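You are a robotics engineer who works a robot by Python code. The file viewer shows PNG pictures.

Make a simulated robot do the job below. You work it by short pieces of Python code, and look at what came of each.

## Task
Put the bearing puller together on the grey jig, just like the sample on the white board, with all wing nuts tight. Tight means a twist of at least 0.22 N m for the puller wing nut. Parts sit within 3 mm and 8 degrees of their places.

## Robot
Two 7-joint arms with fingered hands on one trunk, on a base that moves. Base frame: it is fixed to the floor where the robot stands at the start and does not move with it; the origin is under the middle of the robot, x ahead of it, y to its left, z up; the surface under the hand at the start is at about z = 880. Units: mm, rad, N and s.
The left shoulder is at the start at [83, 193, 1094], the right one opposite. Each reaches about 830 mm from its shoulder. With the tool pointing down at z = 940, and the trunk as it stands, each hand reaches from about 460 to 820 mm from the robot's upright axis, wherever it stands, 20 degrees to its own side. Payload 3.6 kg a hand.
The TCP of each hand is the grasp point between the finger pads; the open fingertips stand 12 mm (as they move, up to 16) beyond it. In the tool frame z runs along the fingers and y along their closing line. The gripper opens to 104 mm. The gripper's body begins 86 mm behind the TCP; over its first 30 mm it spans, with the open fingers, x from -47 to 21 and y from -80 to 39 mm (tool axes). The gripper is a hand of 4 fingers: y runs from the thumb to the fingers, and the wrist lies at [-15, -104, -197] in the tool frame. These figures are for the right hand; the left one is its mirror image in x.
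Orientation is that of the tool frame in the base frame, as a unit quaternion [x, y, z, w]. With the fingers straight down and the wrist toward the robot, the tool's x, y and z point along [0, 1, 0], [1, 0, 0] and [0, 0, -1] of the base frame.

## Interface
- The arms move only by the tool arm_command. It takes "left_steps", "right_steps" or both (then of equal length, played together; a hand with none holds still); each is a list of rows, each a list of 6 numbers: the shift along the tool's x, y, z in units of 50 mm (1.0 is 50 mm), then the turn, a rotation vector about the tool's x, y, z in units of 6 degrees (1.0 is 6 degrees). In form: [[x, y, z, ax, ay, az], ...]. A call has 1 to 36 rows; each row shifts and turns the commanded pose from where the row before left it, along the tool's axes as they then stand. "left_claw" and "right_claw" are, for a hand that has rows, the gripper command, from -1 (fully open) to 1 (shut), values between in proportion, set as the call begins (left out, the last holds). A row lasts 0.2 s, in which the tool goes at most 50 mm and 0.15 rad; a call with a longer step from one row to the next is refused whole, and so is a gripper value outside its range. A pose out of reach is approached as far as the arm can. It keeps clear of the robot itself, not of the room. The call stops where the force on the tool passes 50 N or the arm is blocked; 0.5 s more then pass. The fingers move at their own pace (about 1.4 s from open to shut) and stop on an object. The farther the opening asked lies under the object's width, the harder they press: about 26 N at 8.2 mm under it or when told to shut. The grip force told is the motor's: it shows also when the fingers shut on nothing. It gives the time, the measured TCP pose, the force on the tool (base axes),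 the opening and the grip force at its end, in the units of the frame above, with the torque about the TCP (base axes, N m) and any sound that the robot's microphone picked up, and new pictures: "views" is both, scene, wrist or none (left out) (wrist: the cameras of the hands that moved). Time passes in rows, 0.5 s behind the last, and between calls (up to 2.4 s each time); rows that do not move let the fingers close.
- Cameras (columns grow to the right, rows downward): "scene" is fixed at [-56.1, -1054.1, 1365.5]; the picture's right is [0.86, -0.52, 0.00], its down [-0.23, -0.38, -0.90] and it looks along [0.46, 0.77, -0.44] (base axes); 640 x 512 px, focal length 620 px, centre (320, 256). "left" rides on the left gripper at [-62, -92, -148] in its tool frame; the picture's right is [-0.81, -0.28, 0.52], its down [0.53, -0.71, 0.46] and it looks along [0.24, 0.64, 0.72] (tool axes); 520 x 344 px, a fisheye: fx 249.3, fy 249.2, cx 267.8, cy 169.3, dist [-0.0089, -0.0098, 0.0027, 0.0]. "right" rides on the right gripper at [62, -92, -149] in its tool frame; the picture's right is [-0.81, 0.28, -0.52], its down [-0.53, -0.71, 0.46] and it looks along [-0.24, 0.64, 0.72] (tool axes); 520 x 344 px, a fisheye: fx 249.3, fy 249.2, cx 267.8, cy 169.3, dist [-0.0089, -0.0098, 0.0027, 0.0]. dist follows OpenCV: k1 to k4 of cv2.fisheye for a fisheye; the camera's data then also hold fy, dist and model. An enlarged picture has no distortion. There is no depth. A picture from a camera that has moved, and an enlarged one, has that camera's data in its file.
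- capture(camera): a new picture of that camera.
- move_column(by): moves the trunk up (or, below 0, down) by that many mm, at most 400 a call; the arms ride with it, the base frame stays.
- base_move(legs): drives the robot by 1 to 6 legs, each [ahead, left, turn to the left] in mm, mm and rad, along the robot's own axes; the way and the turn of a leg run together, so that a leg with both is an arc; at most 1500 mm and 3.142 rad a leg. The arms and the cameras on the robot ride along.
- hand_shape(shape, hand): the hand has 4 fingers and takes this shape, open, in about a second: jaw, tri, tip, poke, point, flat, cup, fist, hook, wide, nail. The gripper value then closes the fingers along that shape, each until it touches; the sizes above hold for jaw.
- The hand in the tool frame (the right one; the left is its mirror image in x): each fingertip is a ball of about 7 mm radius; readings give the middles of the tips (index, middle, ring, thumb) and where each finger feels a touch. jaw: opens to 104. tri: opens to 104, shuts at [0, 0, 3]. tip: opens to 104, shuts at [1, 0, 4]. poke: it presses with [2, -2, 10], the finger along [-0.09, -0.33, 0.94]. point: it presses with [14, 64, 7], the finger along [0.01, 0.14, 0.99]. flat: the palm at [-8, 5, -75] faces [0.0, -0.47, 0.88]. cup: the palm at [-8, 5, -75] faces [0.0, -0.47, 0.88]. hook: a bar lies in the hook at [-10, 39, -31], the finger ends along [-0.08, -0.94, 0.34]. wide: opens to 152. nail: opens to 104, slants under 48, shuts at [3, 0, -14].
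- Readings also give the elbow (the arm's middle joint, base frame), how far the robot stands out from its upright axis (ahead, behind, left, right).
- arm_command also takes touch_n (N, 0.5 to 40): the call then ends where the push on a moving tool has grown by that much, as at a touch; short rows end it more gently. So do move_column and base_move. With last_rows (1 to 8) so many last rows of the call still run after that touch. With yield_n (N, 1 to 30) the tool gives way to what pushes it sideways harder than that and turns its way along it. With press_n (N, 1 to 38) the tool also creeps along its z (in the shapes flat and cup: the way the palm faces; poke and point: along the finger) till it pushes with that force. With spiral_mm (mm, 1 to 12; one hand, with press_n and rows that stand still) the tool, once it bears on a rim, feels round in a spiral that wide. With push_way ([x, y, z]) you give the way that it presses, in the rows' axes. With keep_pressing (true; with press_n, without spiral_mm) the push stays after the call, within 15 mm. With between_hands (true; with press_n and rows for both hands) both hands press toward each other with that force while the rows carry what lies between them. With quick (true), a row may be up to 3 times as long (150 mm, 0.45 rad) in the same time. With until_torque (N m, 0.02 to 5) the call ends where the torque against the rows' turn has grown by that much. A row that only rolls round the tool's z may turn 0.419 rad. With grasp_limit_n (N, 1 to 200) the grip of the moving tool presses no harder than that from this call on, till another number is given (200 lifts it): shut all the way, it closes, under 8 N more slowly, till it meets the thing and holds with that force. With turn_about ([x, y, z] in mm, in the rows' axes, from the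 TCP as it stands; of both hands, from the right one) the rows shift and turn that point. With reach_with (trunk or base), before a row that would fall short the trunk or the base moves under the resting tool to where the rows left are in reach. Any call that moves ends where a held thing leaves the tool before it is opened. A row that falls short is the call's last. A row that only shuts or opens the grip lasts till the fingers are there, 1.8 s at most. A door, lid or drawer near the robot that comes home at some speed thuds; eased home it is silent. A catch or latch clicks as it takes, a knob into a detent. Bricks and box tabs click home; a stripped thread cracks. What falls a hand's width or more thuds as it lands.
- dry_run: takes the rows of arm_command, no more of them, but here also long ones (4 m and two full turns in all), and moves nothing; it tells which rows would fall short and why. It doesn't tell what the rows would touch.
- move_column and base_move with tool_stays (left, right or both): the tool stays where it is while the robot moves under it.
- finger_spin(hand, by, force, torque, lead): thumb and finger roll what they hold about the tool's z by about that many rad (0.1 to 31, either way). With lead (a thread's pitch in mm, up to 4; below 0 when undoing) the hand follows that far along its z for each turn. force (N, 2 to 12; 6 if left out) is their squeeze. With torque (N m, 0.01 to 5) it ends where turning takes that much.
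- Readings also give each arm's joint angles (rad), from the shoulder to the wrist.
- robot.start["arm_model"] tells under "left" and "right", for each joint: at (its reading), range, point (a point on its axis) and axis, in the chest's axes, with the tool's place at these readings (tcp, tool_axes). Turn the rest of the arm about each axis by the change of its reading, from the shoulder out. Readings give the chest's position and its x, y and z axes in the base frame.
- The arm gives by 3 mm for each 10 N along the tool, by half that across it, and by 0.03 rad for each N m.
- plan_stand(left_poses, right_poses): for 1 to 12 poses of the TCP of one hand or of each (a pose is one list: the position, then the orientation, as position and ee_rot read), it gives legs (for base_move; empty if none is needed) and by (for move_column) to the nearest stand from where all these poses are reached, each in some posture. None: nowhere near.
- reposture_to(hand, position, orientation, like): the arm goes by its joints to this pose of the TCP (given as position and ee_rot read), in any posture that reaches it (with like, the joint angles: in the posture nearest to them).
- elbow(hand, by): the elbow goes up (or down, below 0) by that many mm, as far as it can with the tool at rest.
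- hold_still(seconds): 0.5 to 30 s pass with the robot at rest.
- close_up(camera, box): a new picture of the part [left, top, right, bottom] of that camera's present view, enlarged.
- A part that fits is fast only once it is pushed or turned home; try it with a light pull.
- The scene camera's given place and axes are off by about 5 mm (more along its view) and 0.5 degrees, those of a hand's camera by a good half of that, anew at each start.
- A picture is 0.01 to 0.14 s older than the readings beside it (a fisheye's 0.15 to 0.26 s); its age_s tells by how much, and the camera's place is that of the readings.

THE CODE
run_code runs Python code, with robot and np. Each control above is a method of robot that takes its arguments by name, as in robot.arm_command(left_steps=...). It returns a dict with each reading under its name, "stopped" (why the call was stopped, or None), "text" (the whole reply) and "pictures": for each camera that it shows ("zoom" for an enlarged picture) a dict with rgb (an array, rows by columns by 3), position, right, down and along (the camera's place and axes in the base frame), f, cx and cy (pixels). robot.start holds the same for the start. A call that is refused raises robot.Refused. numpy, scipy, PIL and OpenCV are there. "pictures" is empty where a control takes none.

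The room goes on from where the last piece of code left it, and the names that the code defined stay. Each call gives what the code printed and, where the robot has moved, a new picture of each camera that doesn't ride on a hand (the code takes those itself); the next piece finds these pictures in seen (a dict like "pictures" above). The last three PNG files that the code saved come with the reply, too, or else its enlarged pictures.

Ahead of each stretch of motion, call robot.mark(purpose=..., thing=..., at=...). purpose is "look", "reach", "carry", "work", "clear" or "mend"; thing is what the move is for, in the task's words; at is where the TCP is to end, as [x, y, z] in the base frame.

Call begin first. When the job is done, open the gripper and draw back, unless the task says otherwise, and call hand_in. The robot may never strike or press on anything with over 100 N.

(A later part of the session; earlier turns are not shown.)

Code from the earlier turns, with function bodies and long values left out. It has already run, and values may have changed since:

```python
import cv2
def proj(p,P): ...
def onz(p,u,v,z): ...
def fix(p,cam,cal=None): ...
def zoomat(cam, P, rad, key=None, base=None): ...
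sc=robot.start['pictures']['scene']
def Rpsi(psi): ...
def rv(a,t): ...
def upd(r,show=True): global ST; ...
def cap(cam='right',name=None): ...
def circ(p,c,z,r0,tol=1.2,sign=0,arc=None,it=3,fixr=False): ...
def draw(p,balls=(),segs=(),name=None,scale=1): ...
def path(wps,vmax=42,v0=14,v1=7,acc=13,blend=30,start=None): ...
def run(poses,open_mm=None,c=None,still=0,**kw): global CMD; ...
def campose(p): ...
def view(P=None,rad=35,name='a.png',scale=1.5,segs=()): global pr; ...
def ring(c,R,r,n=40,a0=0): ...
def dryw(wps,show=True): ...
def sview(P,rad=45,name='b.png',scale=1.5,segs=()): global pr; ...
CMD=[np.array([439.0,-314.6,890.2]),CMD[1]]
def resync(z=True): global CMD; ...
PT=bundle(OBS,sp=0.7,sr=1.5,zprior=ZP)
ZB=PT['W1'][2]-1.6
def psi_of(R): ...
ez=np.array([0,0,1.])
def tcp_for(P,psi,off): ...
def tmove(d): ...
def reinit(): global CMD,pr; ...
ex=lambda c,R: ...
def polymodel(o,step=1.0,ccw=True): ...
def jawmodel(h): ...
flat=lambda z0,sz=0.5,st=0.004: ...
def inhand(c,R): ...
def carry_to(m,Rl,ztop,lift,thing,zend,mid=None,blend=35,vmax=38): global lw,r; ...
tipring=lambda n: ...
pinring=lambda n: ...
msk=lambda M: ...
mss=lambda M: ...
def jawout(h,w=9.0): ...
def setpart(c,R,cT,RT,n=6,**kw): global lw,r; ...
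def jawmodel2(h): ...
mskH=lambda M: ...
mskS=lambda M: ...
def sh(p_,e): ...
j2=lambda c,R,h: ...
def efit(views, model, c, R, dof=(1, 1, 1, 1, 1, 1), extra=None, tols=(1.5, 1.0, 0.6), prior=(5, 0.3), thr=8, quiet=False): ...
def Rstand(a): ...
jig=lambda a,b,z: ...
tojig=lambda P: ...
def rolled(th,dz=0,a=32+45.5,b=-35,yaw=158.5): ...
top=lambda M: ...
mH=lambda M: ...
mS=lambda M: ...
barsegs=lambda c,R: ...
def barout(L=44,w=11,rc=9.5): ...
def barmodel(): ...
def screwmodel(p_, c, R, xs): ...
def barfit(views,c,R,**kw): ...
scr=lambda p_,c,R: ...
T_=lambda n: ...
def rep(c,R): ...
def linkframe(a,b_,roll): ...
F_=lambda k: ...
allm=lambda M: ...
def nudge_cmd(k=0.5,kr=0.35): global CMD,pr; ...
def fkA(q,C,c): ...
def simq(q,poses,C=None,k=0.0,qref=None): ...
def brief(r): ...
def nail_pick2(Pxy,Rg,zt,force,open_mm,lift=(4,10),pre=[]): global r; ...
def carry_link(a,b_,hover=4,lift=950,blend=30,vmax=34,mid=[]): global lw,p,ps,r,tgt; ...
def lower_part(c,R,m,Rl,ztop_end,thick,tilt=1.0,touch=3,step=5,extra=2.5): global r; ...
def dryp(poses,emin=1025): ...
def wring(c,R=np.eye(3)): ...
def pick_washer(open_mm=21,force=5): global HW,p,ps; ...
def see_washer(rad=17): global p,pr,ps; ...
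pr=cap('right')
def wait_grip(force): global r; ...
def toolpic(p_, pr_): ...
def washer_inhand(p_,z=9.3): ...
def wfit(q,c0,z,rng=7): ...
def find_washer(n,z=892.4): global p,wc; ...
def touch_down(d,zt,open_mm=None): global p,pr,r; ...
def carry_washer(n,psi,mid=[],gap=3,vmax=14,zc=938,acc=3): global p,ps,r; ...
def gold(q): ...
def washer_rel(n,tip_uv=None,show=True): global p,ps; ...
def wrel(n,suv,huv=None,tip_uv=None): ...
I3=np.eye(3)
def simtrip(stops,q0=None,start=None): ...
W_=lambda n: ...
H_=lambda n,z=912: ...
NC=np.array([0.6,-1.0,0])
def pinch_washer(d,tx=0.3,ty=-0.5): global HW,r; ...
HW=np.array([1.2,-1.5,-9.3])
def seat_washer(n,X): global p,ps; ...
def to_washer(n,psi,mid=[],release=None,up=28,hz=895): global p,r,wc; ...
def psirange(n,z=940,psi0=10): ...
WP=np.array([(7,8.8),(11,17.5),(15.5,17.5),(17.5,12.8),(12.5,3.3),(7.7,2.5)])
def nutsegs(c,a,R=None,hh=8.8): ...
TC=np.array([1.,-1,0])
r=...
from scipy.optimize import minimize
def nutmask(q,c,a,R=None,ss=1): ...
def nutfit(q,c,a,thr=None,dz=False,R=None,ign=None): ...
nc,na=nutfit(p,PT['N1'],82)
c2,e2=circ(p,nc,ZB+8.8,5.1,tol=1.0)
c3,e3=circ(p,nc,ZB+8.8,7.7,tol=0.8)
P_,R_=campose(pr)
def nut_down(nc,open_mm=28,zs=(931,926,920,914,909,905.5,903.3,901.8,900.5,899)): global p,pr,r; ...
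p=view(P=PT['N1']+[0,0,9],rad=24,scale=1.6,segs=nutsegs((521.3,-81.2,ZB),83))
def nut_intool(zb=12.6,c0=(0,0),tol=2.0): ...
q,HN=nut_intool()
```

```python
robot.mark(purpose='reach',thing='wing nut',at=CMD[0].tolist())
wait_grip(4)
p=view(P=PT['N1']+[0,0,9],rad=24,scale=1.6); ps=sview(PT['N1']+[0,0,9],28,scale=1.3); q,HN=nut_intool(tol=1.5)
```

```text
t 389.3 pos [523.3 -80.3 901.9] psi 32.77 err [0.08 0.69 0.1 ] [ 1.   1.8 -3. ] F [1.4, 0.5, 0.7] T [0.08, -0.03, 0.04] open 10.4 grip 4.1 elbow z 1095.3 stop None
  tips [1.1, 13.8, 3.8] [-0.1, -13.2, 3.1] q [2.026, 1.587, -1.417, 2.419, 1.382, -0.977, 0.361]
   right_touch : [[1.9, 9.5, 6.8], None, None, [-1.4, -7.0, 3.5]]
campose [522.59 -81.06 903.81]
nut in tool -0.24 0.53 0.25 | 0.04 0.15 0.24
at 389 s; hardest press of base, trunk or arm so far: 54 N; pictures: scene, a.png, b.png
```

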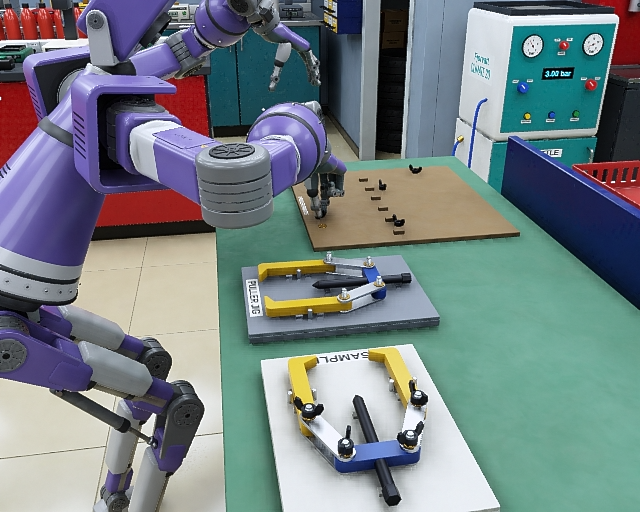

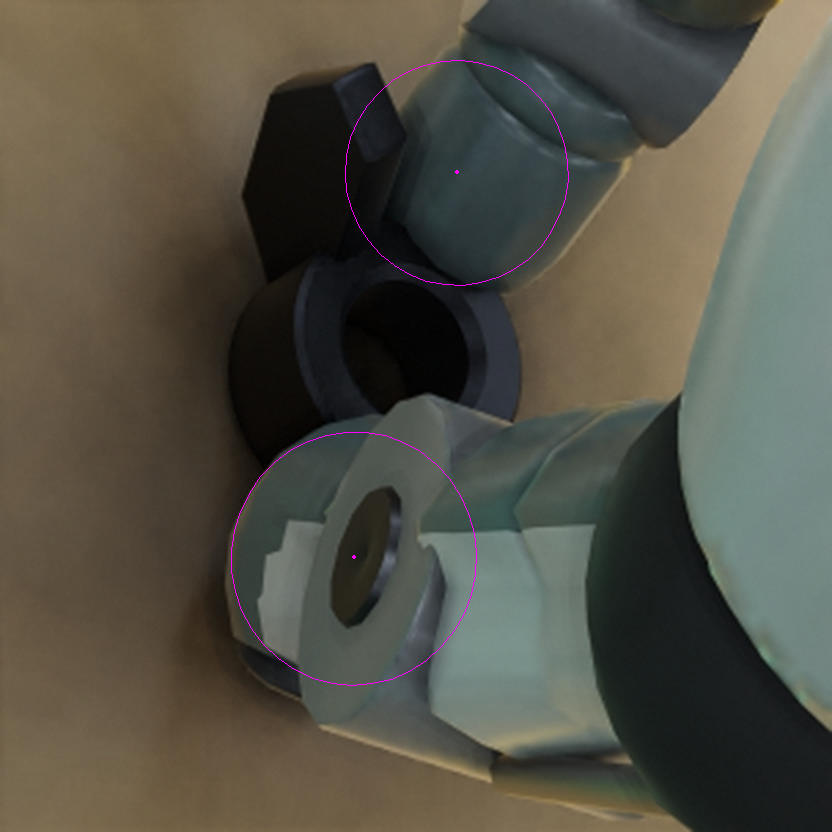

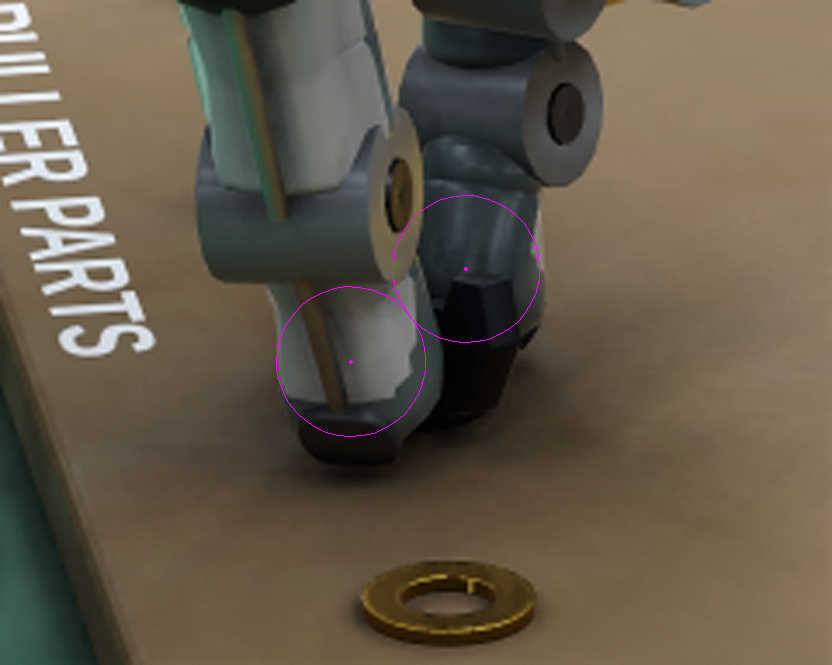

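```python
robot.mark(purpose='carry',thing='wing nut',at=[float(PT['H3'][0]),float(PT['H3'][1]),943.])
p0=CMD[0].copy(); r=run([(p0+[0,0,z],CMD[1]) for z in (2,5,10,16,20)],still=1)
pr=cap('right'); P_,R_=campose(pr); c=P_+R_@[0,0,4]
p=view(P=c,rad=22,scale=1.6); ps=sview(c,26,scale=1.4); q,HN=nut_intool(tol=1.5)
```

```text
t 390.7 pos [522.6 -80.4 922.3] psi 32.77 err [-0.62  0.59  0.4 ] [-1.8  1.  -3. ] F [0.9, 0.9, -0.4] T [-0.01, -0.03, 0.02] open 11.2 grip 3.9 elbow z 1097.8 stop None
  tips [1.1, 13.8, 3.8] [-0.1, -13.2, 3.1] q [2.058, 1.583, -1.367, 2.417, 1.449, -1.035, 0.351]
   right_touch : [[2.5, 7.9, 4.1], None, None, [0.8, -6.4, 4.7]]
campose [522.44 -79.59 921.45]
nut in tool -0.03 1.44 0.06 | -0.08 1.11 0.14
at 391 s; hardest press of base, trunk or arm so far: 54 N; pictures: scene, a.png, b.png
```

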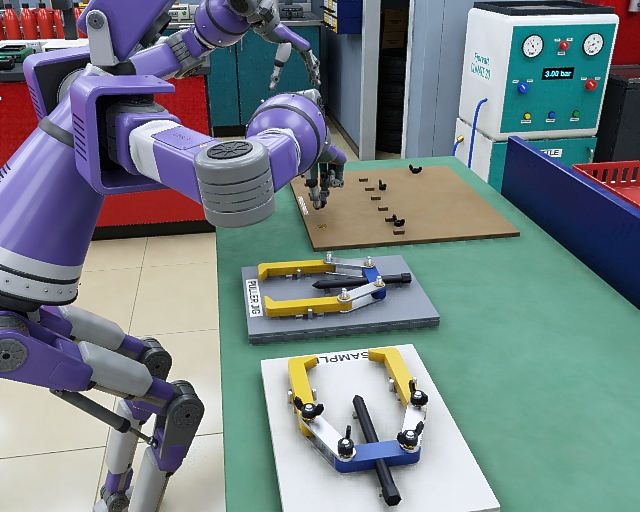

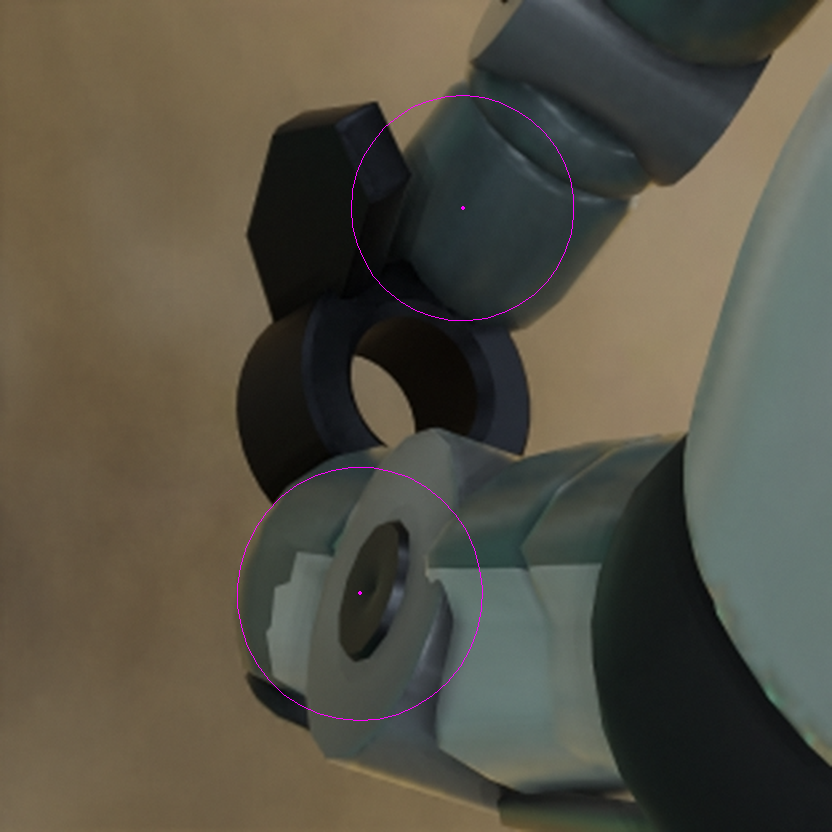

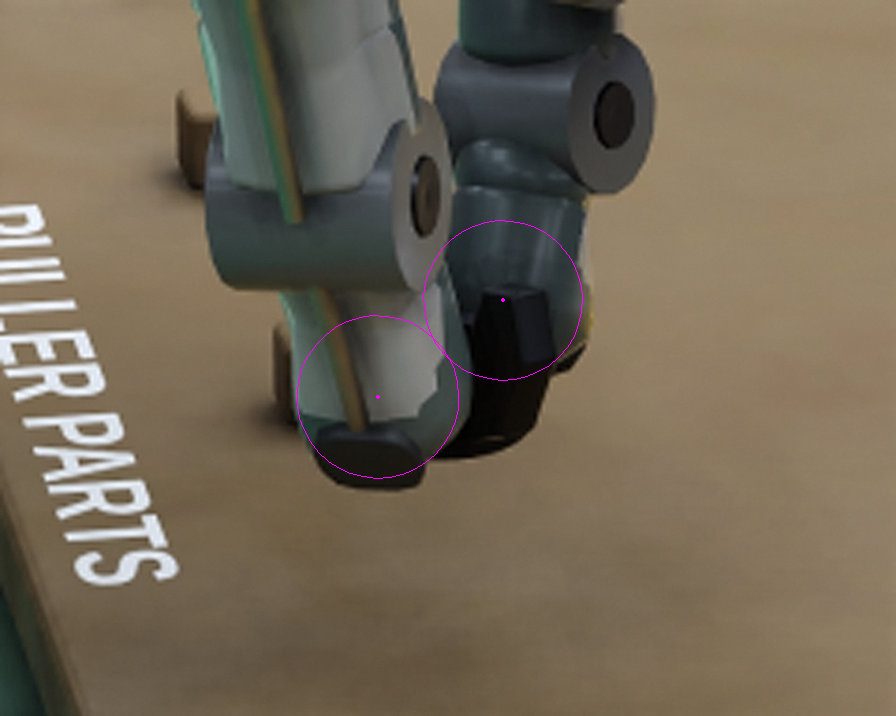

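```python
def nutfull(c,a,R=None):
    S=nutsegs(c,a,R); R=I3 if R is None else R; c=np.array(c,float); return S+[ring(c+R@[0,0,0.9],R,4.15),ring(c+R@[0,0,7.8],R,4.15)]
draw(q,(),nutfull((HN[0],-HN[1],-12.6),-(83-122.8)*-1),name='a.png',scale=1.8);
```

```text
at 391 s; hardest press of base, trunk or arm so far: 54 N; pictures: a.png
```

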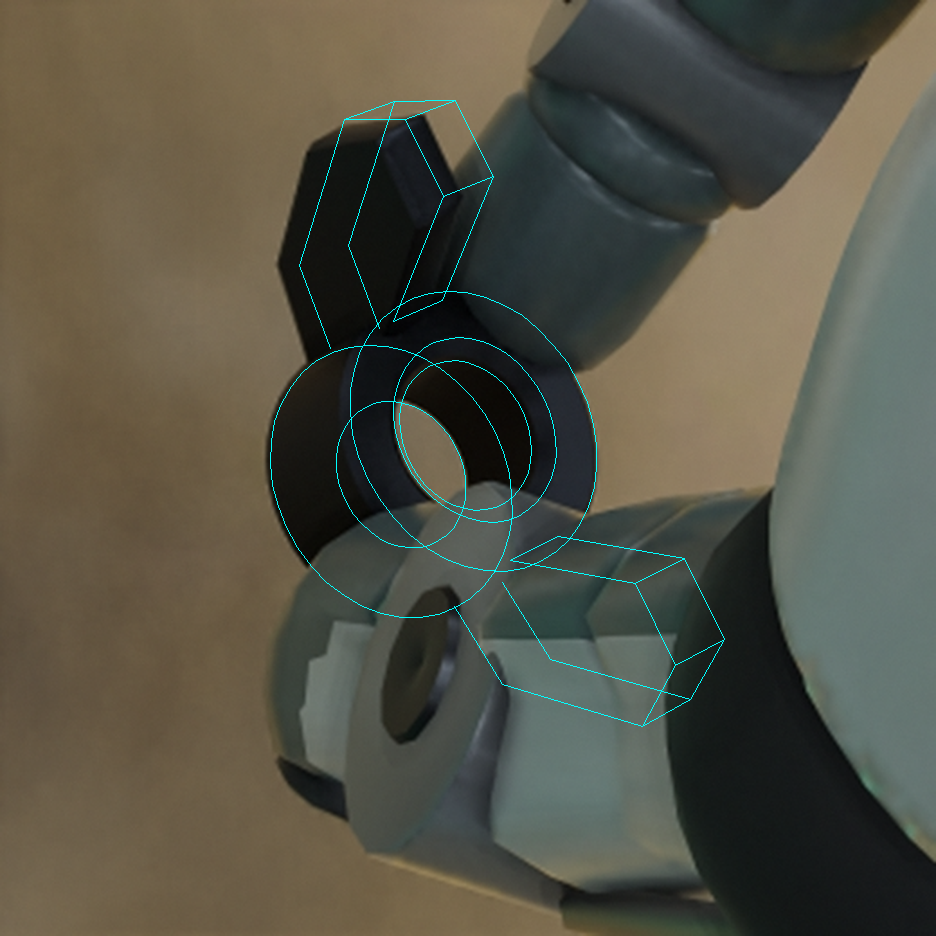

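```python
HN=np.array([0.0,1.3,12.6])
def carry_nut(n,psi,pre=(),gap=3.5,vmax=22,zc=958,acc=4,mid=[]):
    global r,p,ps
    Rg=Rpsi(psi); Pt=tcp_for(T_(n)+[0,0,gap],Rg,HN); p0=CMD[0].copy()
    pre=[(p0+[0,0,z],CMD[1]) for z in pre]
    v=(Pt-p0)[:2]; v/=np.linalg.norm(v)
    pp=pre+path([(np.array([p0[0]+12*v[0],p0[1]+12*v[1],zc-6]),CMD[1])]+mid+[(np.array([Pt[0],Pt[1],zc]),Rg),(Pt,Rg)],vmax=vmax,v0=7,v1=3,acc=acc,blend=25,start=pre[-1] if pre else None)
    if len(pp)>34 or not dryp(pp+[(Pt-[0,0,8],Rg)]): print('not run',len(pp)); return False
    robot.mark(purpose='carry',thing='wing nut',at=(Pt-[0,0,gap+2]).tolist())
    r=run(pp,still=2)
    if r['stopped']: return False
    look_nut(n); return True
def look_nut(n,a=None):
    global p,ps,pr
    pr=cap('right'); P_,R_=campose(pr); c=P_+R_@HN; sg=[ring(c,I3,7.75),tipring(n),ring(PT[n]*[1,1,0]+[0,0,921.2],I3,4.0),ring(PT[n]*[1,1,0]+[0,0,921.2],I3,8)]
    ps=sview(T_(n)+[0,0,2],24,scale=1.6,segs=sg); p=view(P=T_(n)+[0,0,2],rad=21,scale=1.9,segs=sg)
ok=carry_nut('H3',40); print(ok)
```

```text
dry: 22 every row is in reach | elbow low 1089 clear 71 end [ 112. -339. 1090.] camrad 56 margin 0.10
t 392.9 pos [ 494.9 -176.5  954.6] psi 34.72 err [ 67.57 230.72   6.2 ] [  5.6  -7.  -92.2] F [0.2, 0.2, -1.2] T [0.03, 0.01, 0.02] open 0.0 grip 2.8 elbow z 1100.6 stop stopped in row 9 (right hand): the held thing left the tool; the commanded pose is now the measured one
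  tips [1.5, 7.2, 4.3] [-0.5, -8.4, 2.7] q [2.142, 1.862, -1.351, 2.272, 1.813, -1.087, -0.166]
False
at 393 s; hardest press of base, trunk or arm so far: 54 N; pictures: scene
```

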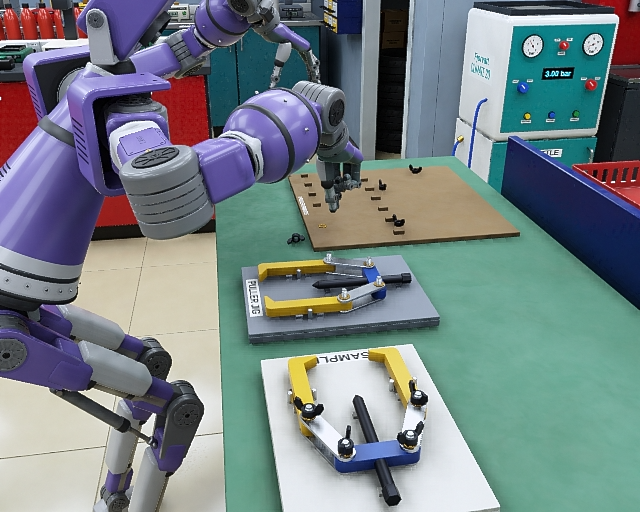

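```python
reinit()
X0=onz(fix(seen['scene'],'scene'),296,241,884); print(X0)
ps=zoomat('scene',X0,28,base=sc,key='s3N1'); draw(ps,(),[],name='b.png',scale=1.5)
pr=cap('right','c.png')
try:
    p=zoomat('right',X0,28,base=pr,key='vCN1'); draw(p,(),[],name='a.png',scale=1.5)
except Exception as e: print(e)
```

```text
reinit [ 494.9 -176.5  954.6] [ 494.53 -176.2   954.  ] 34.73618292907221 [-0.    0.01 -1.  ]
[ 433.   -142.03  884.  ]
at 393 s; hardest press of base, trunk or arm so far: 54 N; pictures: b.png, c.png, a.png
```

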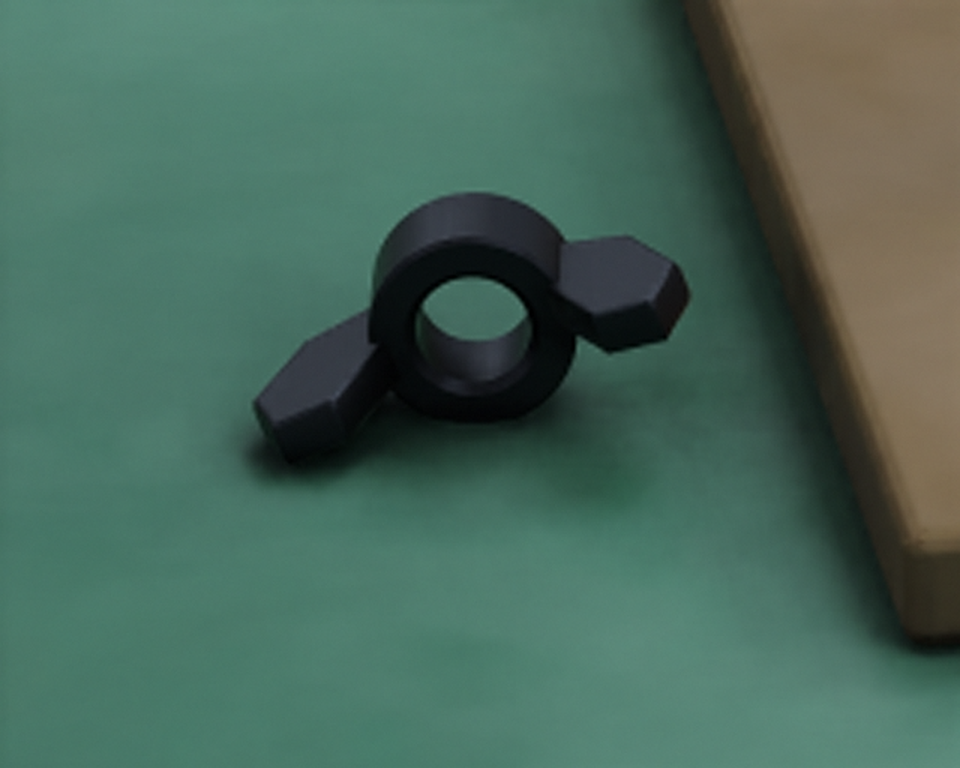

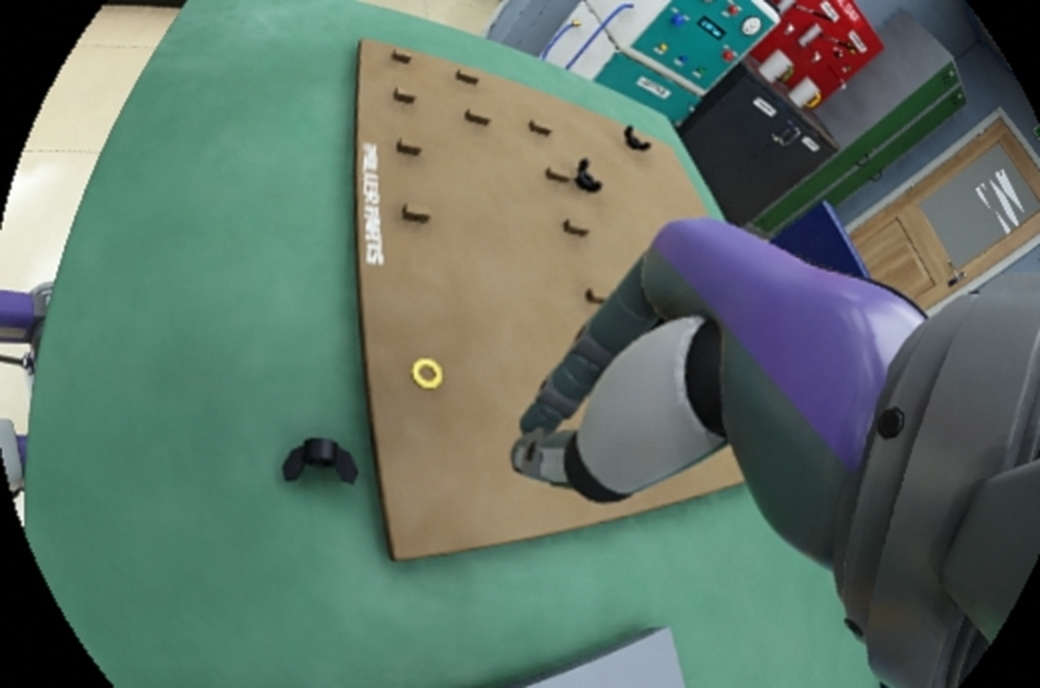

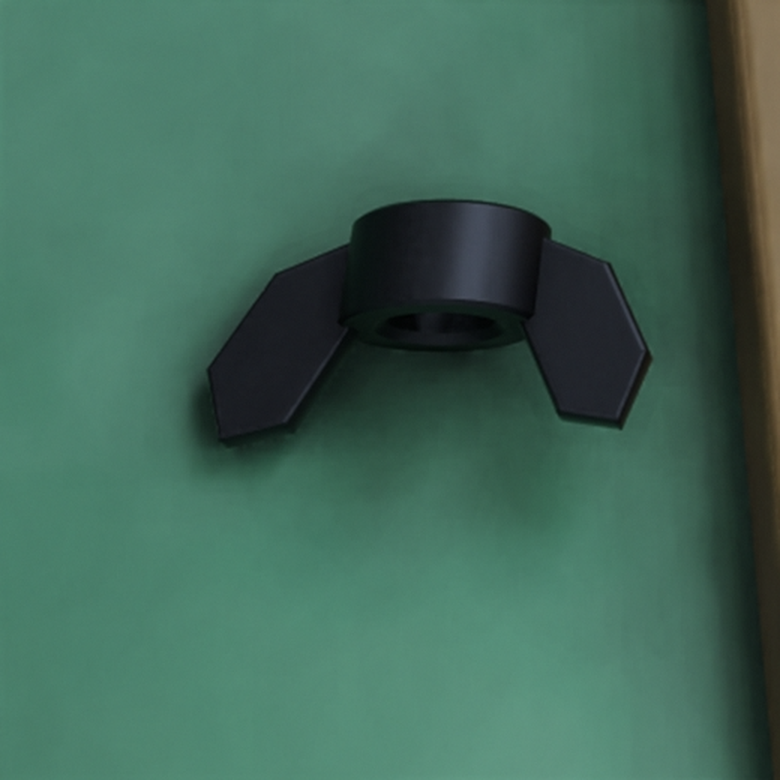

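```python
def sideR(az,roll):
    a=-np.array([np.cos(np.radians(az)),np.sin(np.radians(az)),0]); x=np.cross(ez,a); x=rv(a,np.radians(roll))@x; return np.stack([x,np.cross(a,x),a],1)
def darkmask(q):
    g=q['rgb'].astype(np.float32); return cv2.GaussianBlur(((g[...,1]-0.5*(g[...,0]+g[...,2]))/(g.sum(2)+10)<0.035).astype(np.float32)*(g[...,0]<=g[...,2]+4),(0,0),1.5)
def bore(q,c,R):
    Hh,Ww=q['rgb'].shape[:2]; th=np.linspace(0,2*np.pi,40,endpoint=False); Ms=[]
    for z in (0.9,7.8):
        M=np.zeros((Hh,Ww),np.uint8); uv=proj(q,c+np.stack([4.15*np.cos(th),4.15*np.sin(th),np.full(40,z)],1)@R.T); cv2.fillConvexPoly(M,cv2.convexHull((uv*16).astype(np.int32)),255,cv2.LINE_AA,4); Ms.append(M/255.)
    return np.minimum(*Ms)
res={}
for nm,q in (('s',ps),('h',p)):
    D=darkmask(q)
    def f(x):
        R=sideR(x[2]*5,x[3]*5); c=np.array([x[0],x[1],887.75]); return -((nutmask(q,c,0,R)-bore(q,c,R))*(2*D-1)).sum()
    best=None
    for ro in (-4,4):
        x=np.array([X0[0]-3,X0[1]-4,11,ro])
        for st in (4,1): o=minimize(f,x,method='Nelder-Mead',options=dict(initial_simplex=np.vstack([x,x+np.eye(4)*st]),xatol=0.02,fatol=1,maxfev=400)); x=o.x
        if best is None or o.fun<best.fun: best=o
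    x=best.x; res[nm]=x; print(nm,x*[1,1,5,5],best.fun,D.sum())
    draw(q,(),nutfull((x[0],x[1],887.75),0,sideR(x[2]*5,x[3]*5)),name='a.png' if nm=='h' else 'b.png',scale=1.5)
```

```text
s [ 438.42 -132.79   55.63   21.54] -7748.615548441915 16959.848
h [ 437.75 -132.67   63.91   -2.99] -15784.163134746834 21731.0
at 393 s; hardest press of base, trunk or arm so far: 54 N; pictures: b.png, a.png
```

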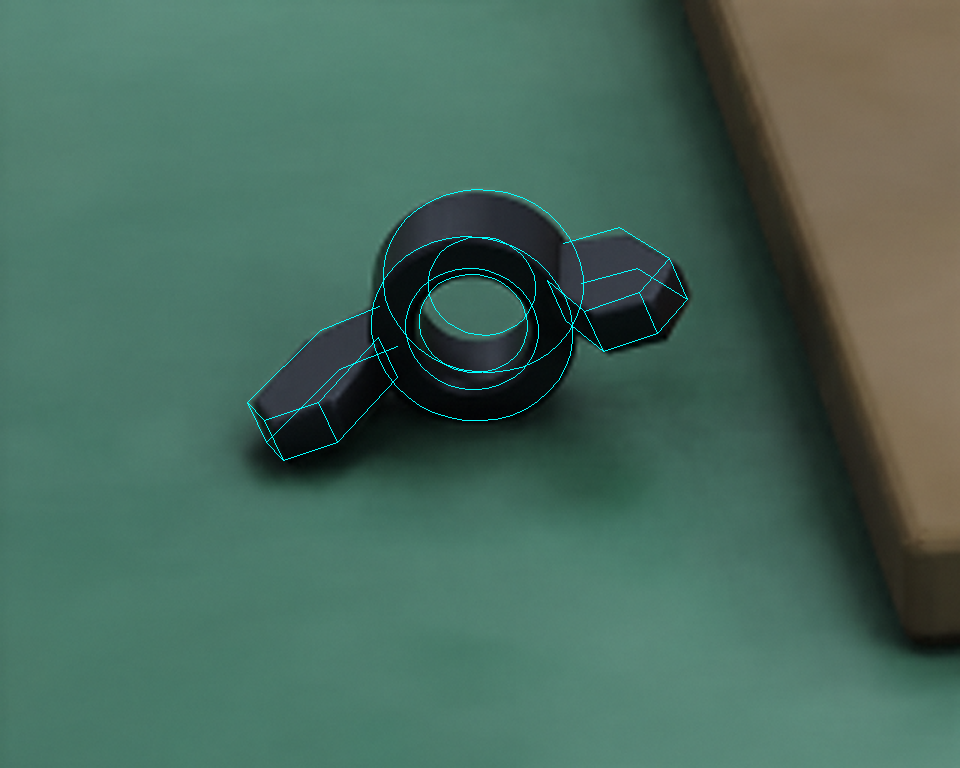

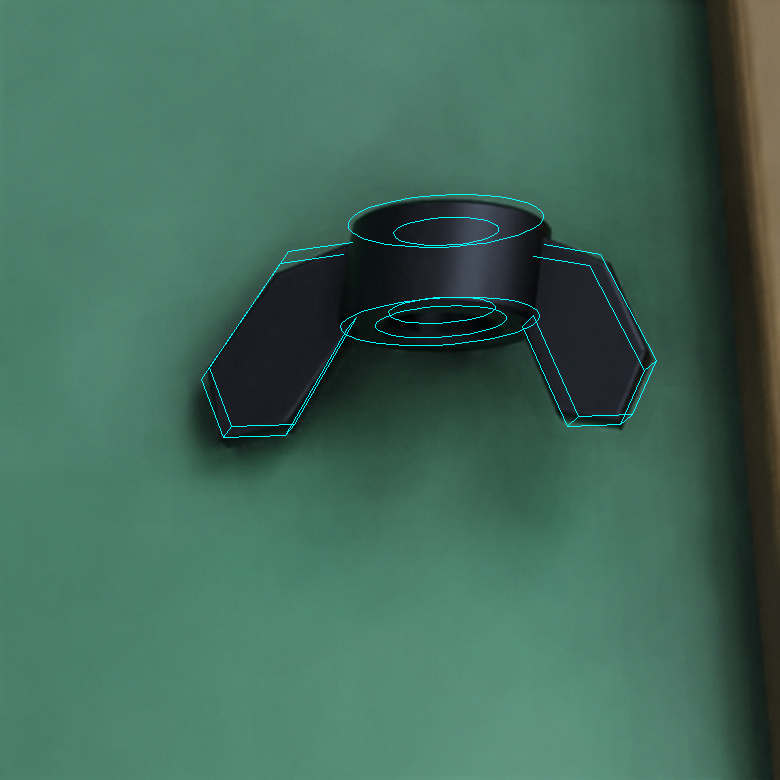

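```python
D=darkmask(p)
def f(x):
    R=sideR(x[2]*5,20.5); c=np.array([x[0],x[1],887.75]); return -((nutmask(p,c,0,R)-bore(p,c,R))*(2*D-1)).sum()
x=np.array([438,-133,11.6]); x=minimize(f,x,method='Nelder-Mead',options=dict(initial_simplex=np.vstack([x,x+np.eye(3)]))).x; print(x*[1,1,5])
az=57.0; nb=np.array([438.2,-133.0,887.75]); uf=np.array([np.cos(np.radians(az)),np.sin(np.radians(az)),0])
NE=np.array([2.2,16.2,-6.6]); Rg=Rpsi(az); C0=nb-3*uf+[0,0,7.75]; G=C0-Rg@NE; print(G)
pp=path([((G[0]+8,G[1]-6,935),az),(G+[0,0,5],az)],vmax=24,v0=8,v1=4,acc=8)
ok=dryp(pp+[(G,Rg),(G+uf*15-[0,0,5],Rg),(G+uf*26,Rg)])
print(dryw([(G+[0,0,5],az),(np.append((nb+7.75*uf)[:2],873),70)]))
```

```text
[ 438.26 -133.     59.26]
[ 429.59 -150.3   888.9 ]
dry: 13 every row is in reach | elbow low 1096 clear 121 end [ 137. -347. 1098.] camrad 89 margin 0.11
every row is in reach
True
at 393 s; hardest press of base, trunk or arm so far: 54 N; pictures: scene
```

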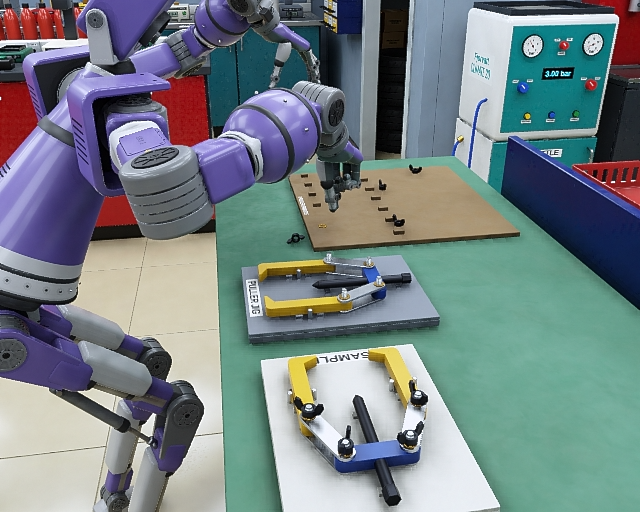

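```python
psi=35; G=tcp_for(PT['W1'],psi,NC)
pp=path([((G[0]-2,G[1]-14,935),psi),((G[0],G[1],895),psi)],vmax=20,v0=8,v1=4,acc=8)
if dryp(pp+[(np.array([G[0],G[1],882]),Rpsi(psi))]):
    robot.mark(purpose='reach',thing='washer',at=[float(G[0]),float(G[1]),883.6])
    r=robot.hand_shape(shape='nail',hand='right'); upd(r,False)
    r=run(pp,open_mm=25,still=2)
    if not r['stopped']: nudge_cmd(0.8); find_washer('W1')
```

```text
dry: 8 every row is in reach | elbow low 1100 clear 75 end [ 183. -352. 1100.] camrad 89 margin 0.12
t 396.2 pos [ 503.1 -124.5  895.5] psi 34.56 err [ 0.71 -0.27  0.5 ] [-2.7 -0.9 -7.6] F [0.0, 0.1, -0.2] T [-0.02, 0.01, -0.04] open 26.3 grip 0.0 elbow z 1101.3 stop None
  tips [1.8, 18.5, -14.0] [2.2, -20.8, -16.0] q [2.002, 1.759, -1.447, 2.395, 1.52, -0.895, 0.086]
   right_mean force : [-0.11, -0.13, 0.35]
[ 500.79 -123.85  892.4 ] [ 500.72 -123.69] 0.06 123
in tool [ 1.92 -0.62  2.59] cam z 894.99751157996 cmd z 895.199004631984
at 396 s; hardest press of base, trunk or arm so far: 54 N; pictures: scene, a.png
```

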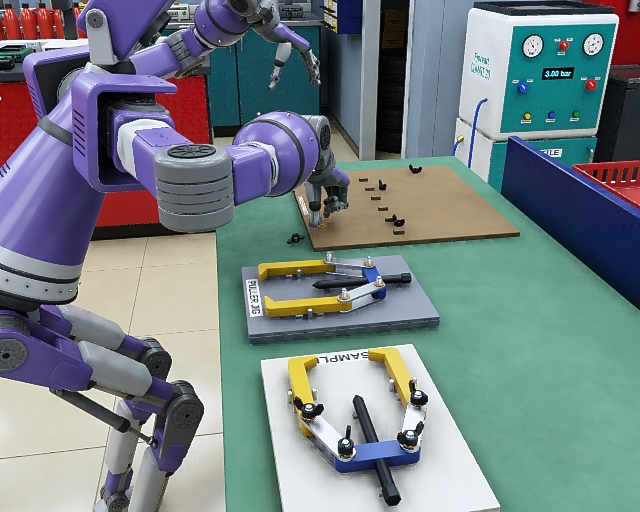

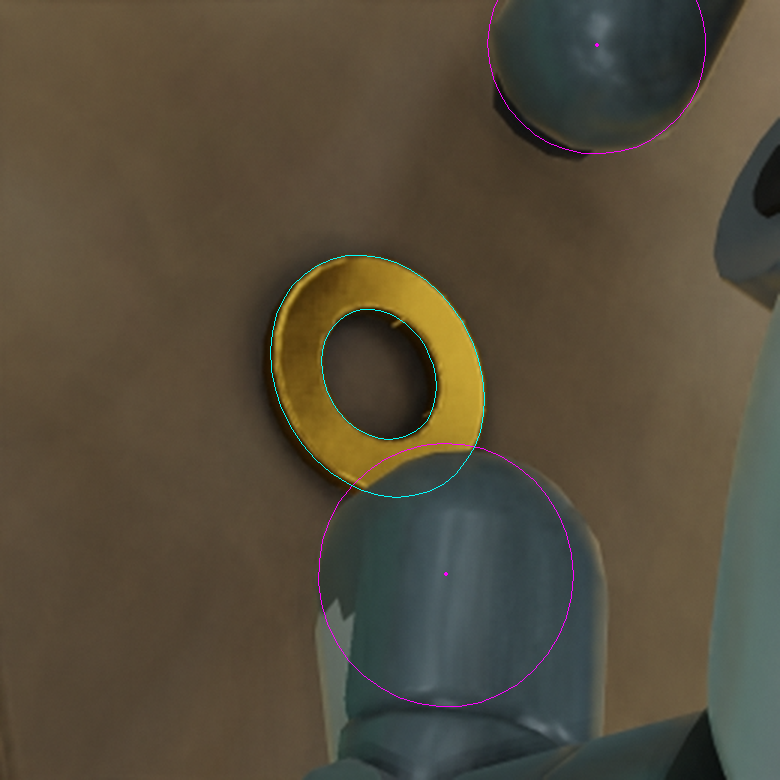

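```python
d=touch_down((1.3,0.0),883.6); print(d)
```

```text
dry: 8 every row is in reach | elbow low 1101 clear 76 end [ 183. -353. 1102.] camrad 89 margin 0.12
t 398.4 pos [ 503.5 -124.3  882.2] psi 34.56 err [ 1.57 -0.7   2.6 ] [-2.7 -0.8 -5.2] F [0.6, -0.3, 2.1] T [0.0, -0.02, 0.0] open 26.3 grip 0.1 elbow z 1103.4 stop stopped in row 8 (right hand): the force on the tool changed by as much as was asked; the commanded pose now lies on the row's line, as far along as the tool got
  tips [2.3, 20.3, -13.8] [2.2, -20.8, -16.0] q [1.974, 1.758, -1.471, 2.396, 1.478, -0.857, 0.098]
   right_touch : [[5.4, 16.5, -6.2], None, None, None]
at touch, in tool 0.21 -0.38 [0.25 0.5 ] 0.02 133
[ 0.21 -0.38]
at 398 s; hardest press of base, trunk or arm so far: 54 N; pictures: scene, a.png
```

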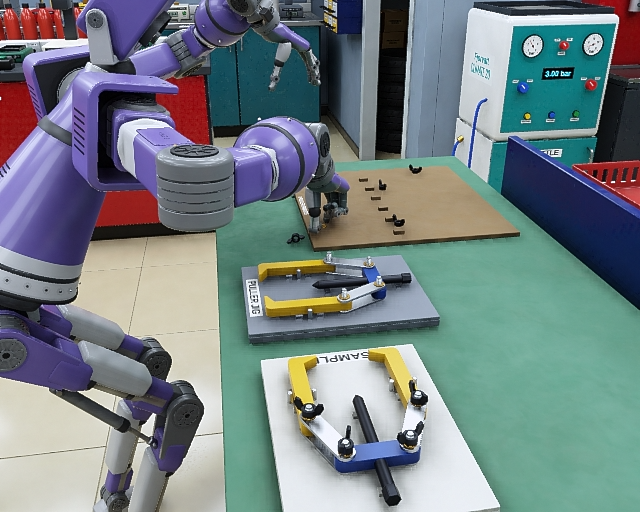

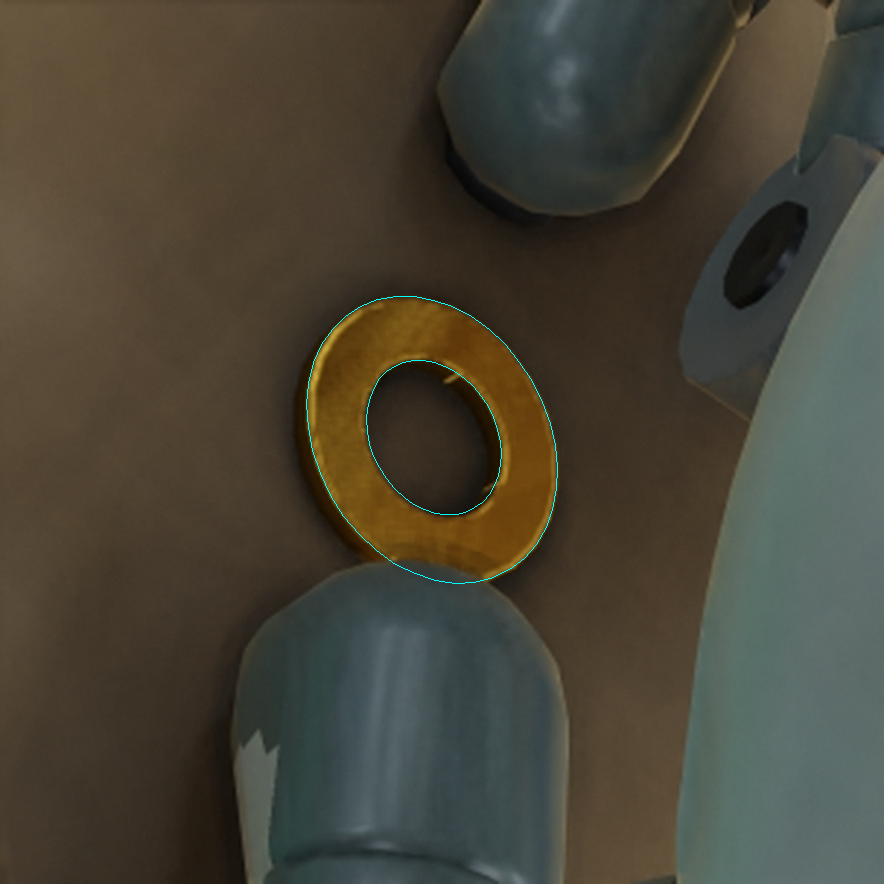

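```python
pinch_washer(d,tx=0.1)
if r['right_finger_force']>1.8 and 0.2<HW[0]<1.8 and r['right_opening']>6:
    ok=carry_washer('H1',30,gap=4,vmax=18,acc=3); print(ok, r.get('right_touch'))
```

```text
t 400.1 pos [ 503.3 -124.   882.6] psi 34.56 err [ 1.34 -0.55  0.4 ] [-2.7 -0.8 -5.2] F [0.4, 0.6, 3.5] T [0.04, -0.04, 0.04] open 9.5 grip 2.7 elbow z 1103.4 stop None
  tips [3.1, 10.2, -13.2] [2.4, -14.8, -13.7] q [1.974, 1.758, -1.47, 2.398, 1.48, -0.857, 0.098]
   right_touch : [[2.9, 8.7, -6.5], None, None, [1.6, -11.3, -7.4]]
campose [ 500.78 -123.49  883.05]
washer in hand [0.81 2.18 9.3  8.  ] 0.0 [0.93 2.2  9.3  4.4 ] 0.02
dry: 22 every row is in reach | elbow low 1093 clear 77 end [  44. -311. 1094.] camrad 83 margin 0.12
t 404.8 pos [ 411.5 -298.6  929.1] psi 30.00 err [ 0.84 -0.3   0.5 ] [-1.  -1.7 -0. ] F [0.0, -0.5, -0.1] T [-0.01, 0.01, 0.01] open 9.6 grip 3.2 elbow z 1097.4 stop None
  tips [3.1, 10.2, -13.2] [2.4, -14.8, -13.7] q [2.142, 2.218, -1.456, 2.1, 2.016, -1.138, -0.672]
   right_mean force : [-0.24, 0.01, -0.36]
   right_touch : [[1.2, 5.8, -6.7], None, None, [2.6, -9.5, -6.7]]
campose [ 410.4  -297.64  928.7 ]
True [[1.2, 5.8, -6.7], None, None, [2.6, -9.5, -6.7]]
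at 405 s; hardest press of base, trunk or arm so far: 54 N; pictures: scene, b.png, a.png
```

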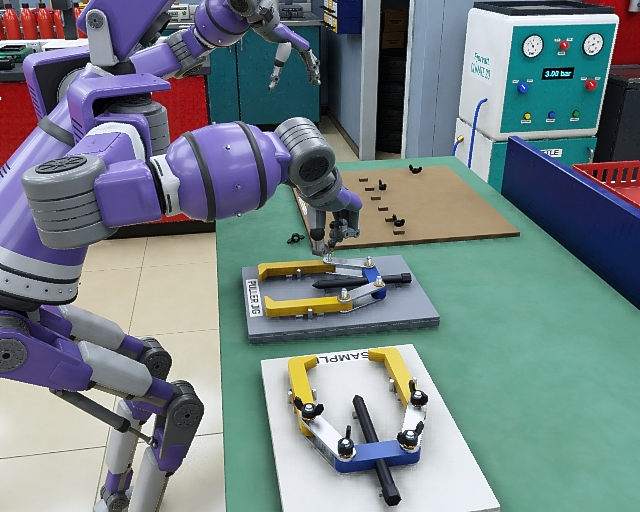

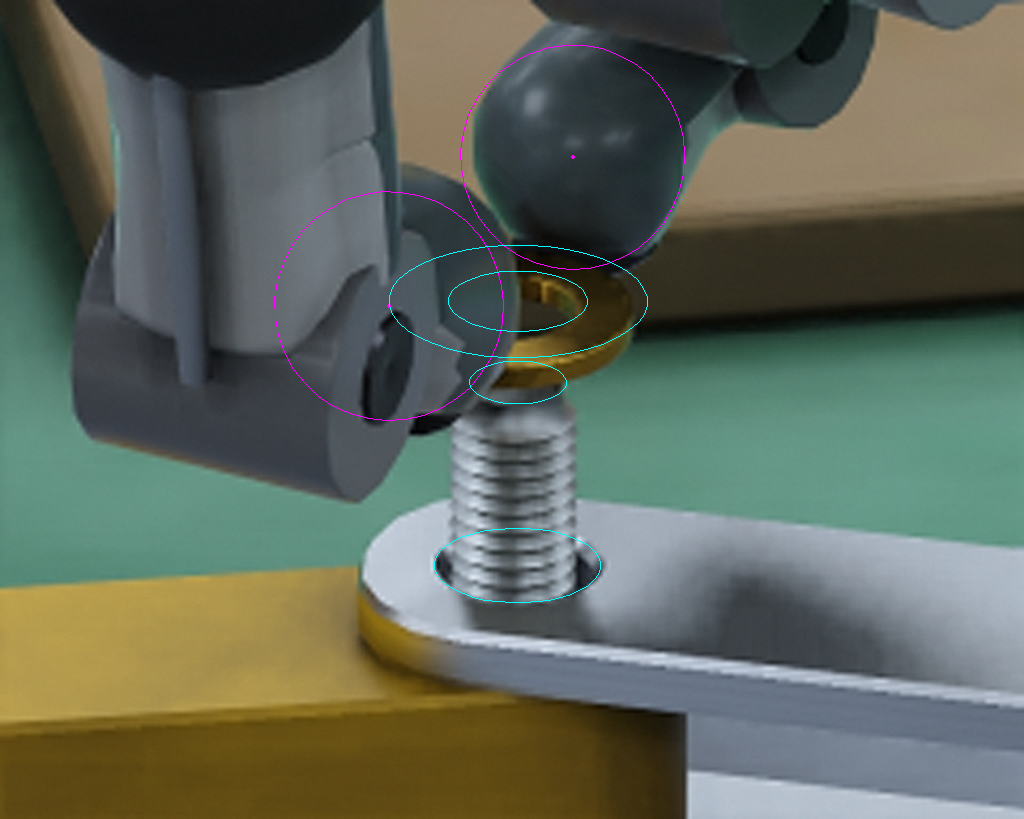

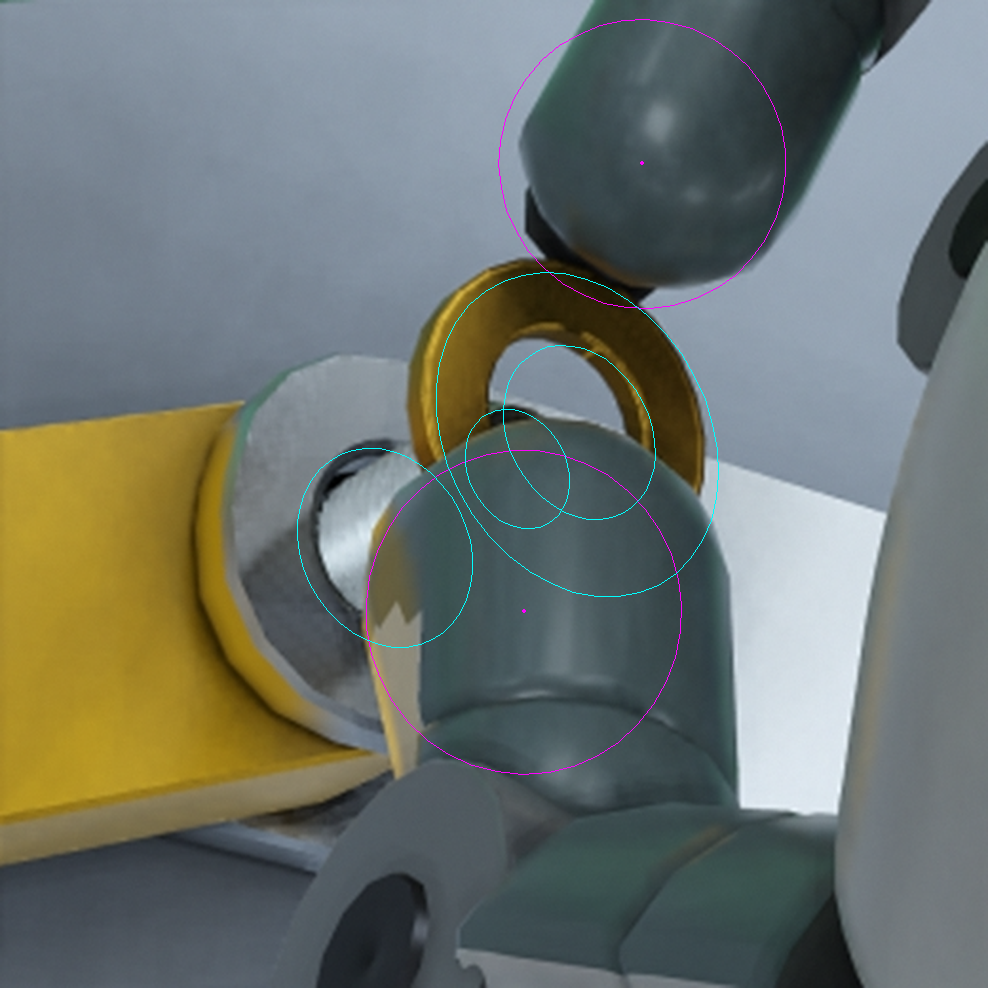

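```python
X=wrel('H1',(511,307),tip_uv=(518,464))
```

```text
washer in hand [1.11 2.01 9.3  8.  ] 0.03 [1.14 2.2  9.3  4.4 ] 0.07
washer [ 408.21 -297.97  937.3 ] rel tip [-0.08  0.63  5.  ] [0.06081481141837327, 0.060814811418145404] align [-0.11 -0.18 -0.07]
at 405 s; hardest press of base, trunk or arm so far: 54 N; pictures: b.png, a.png
```

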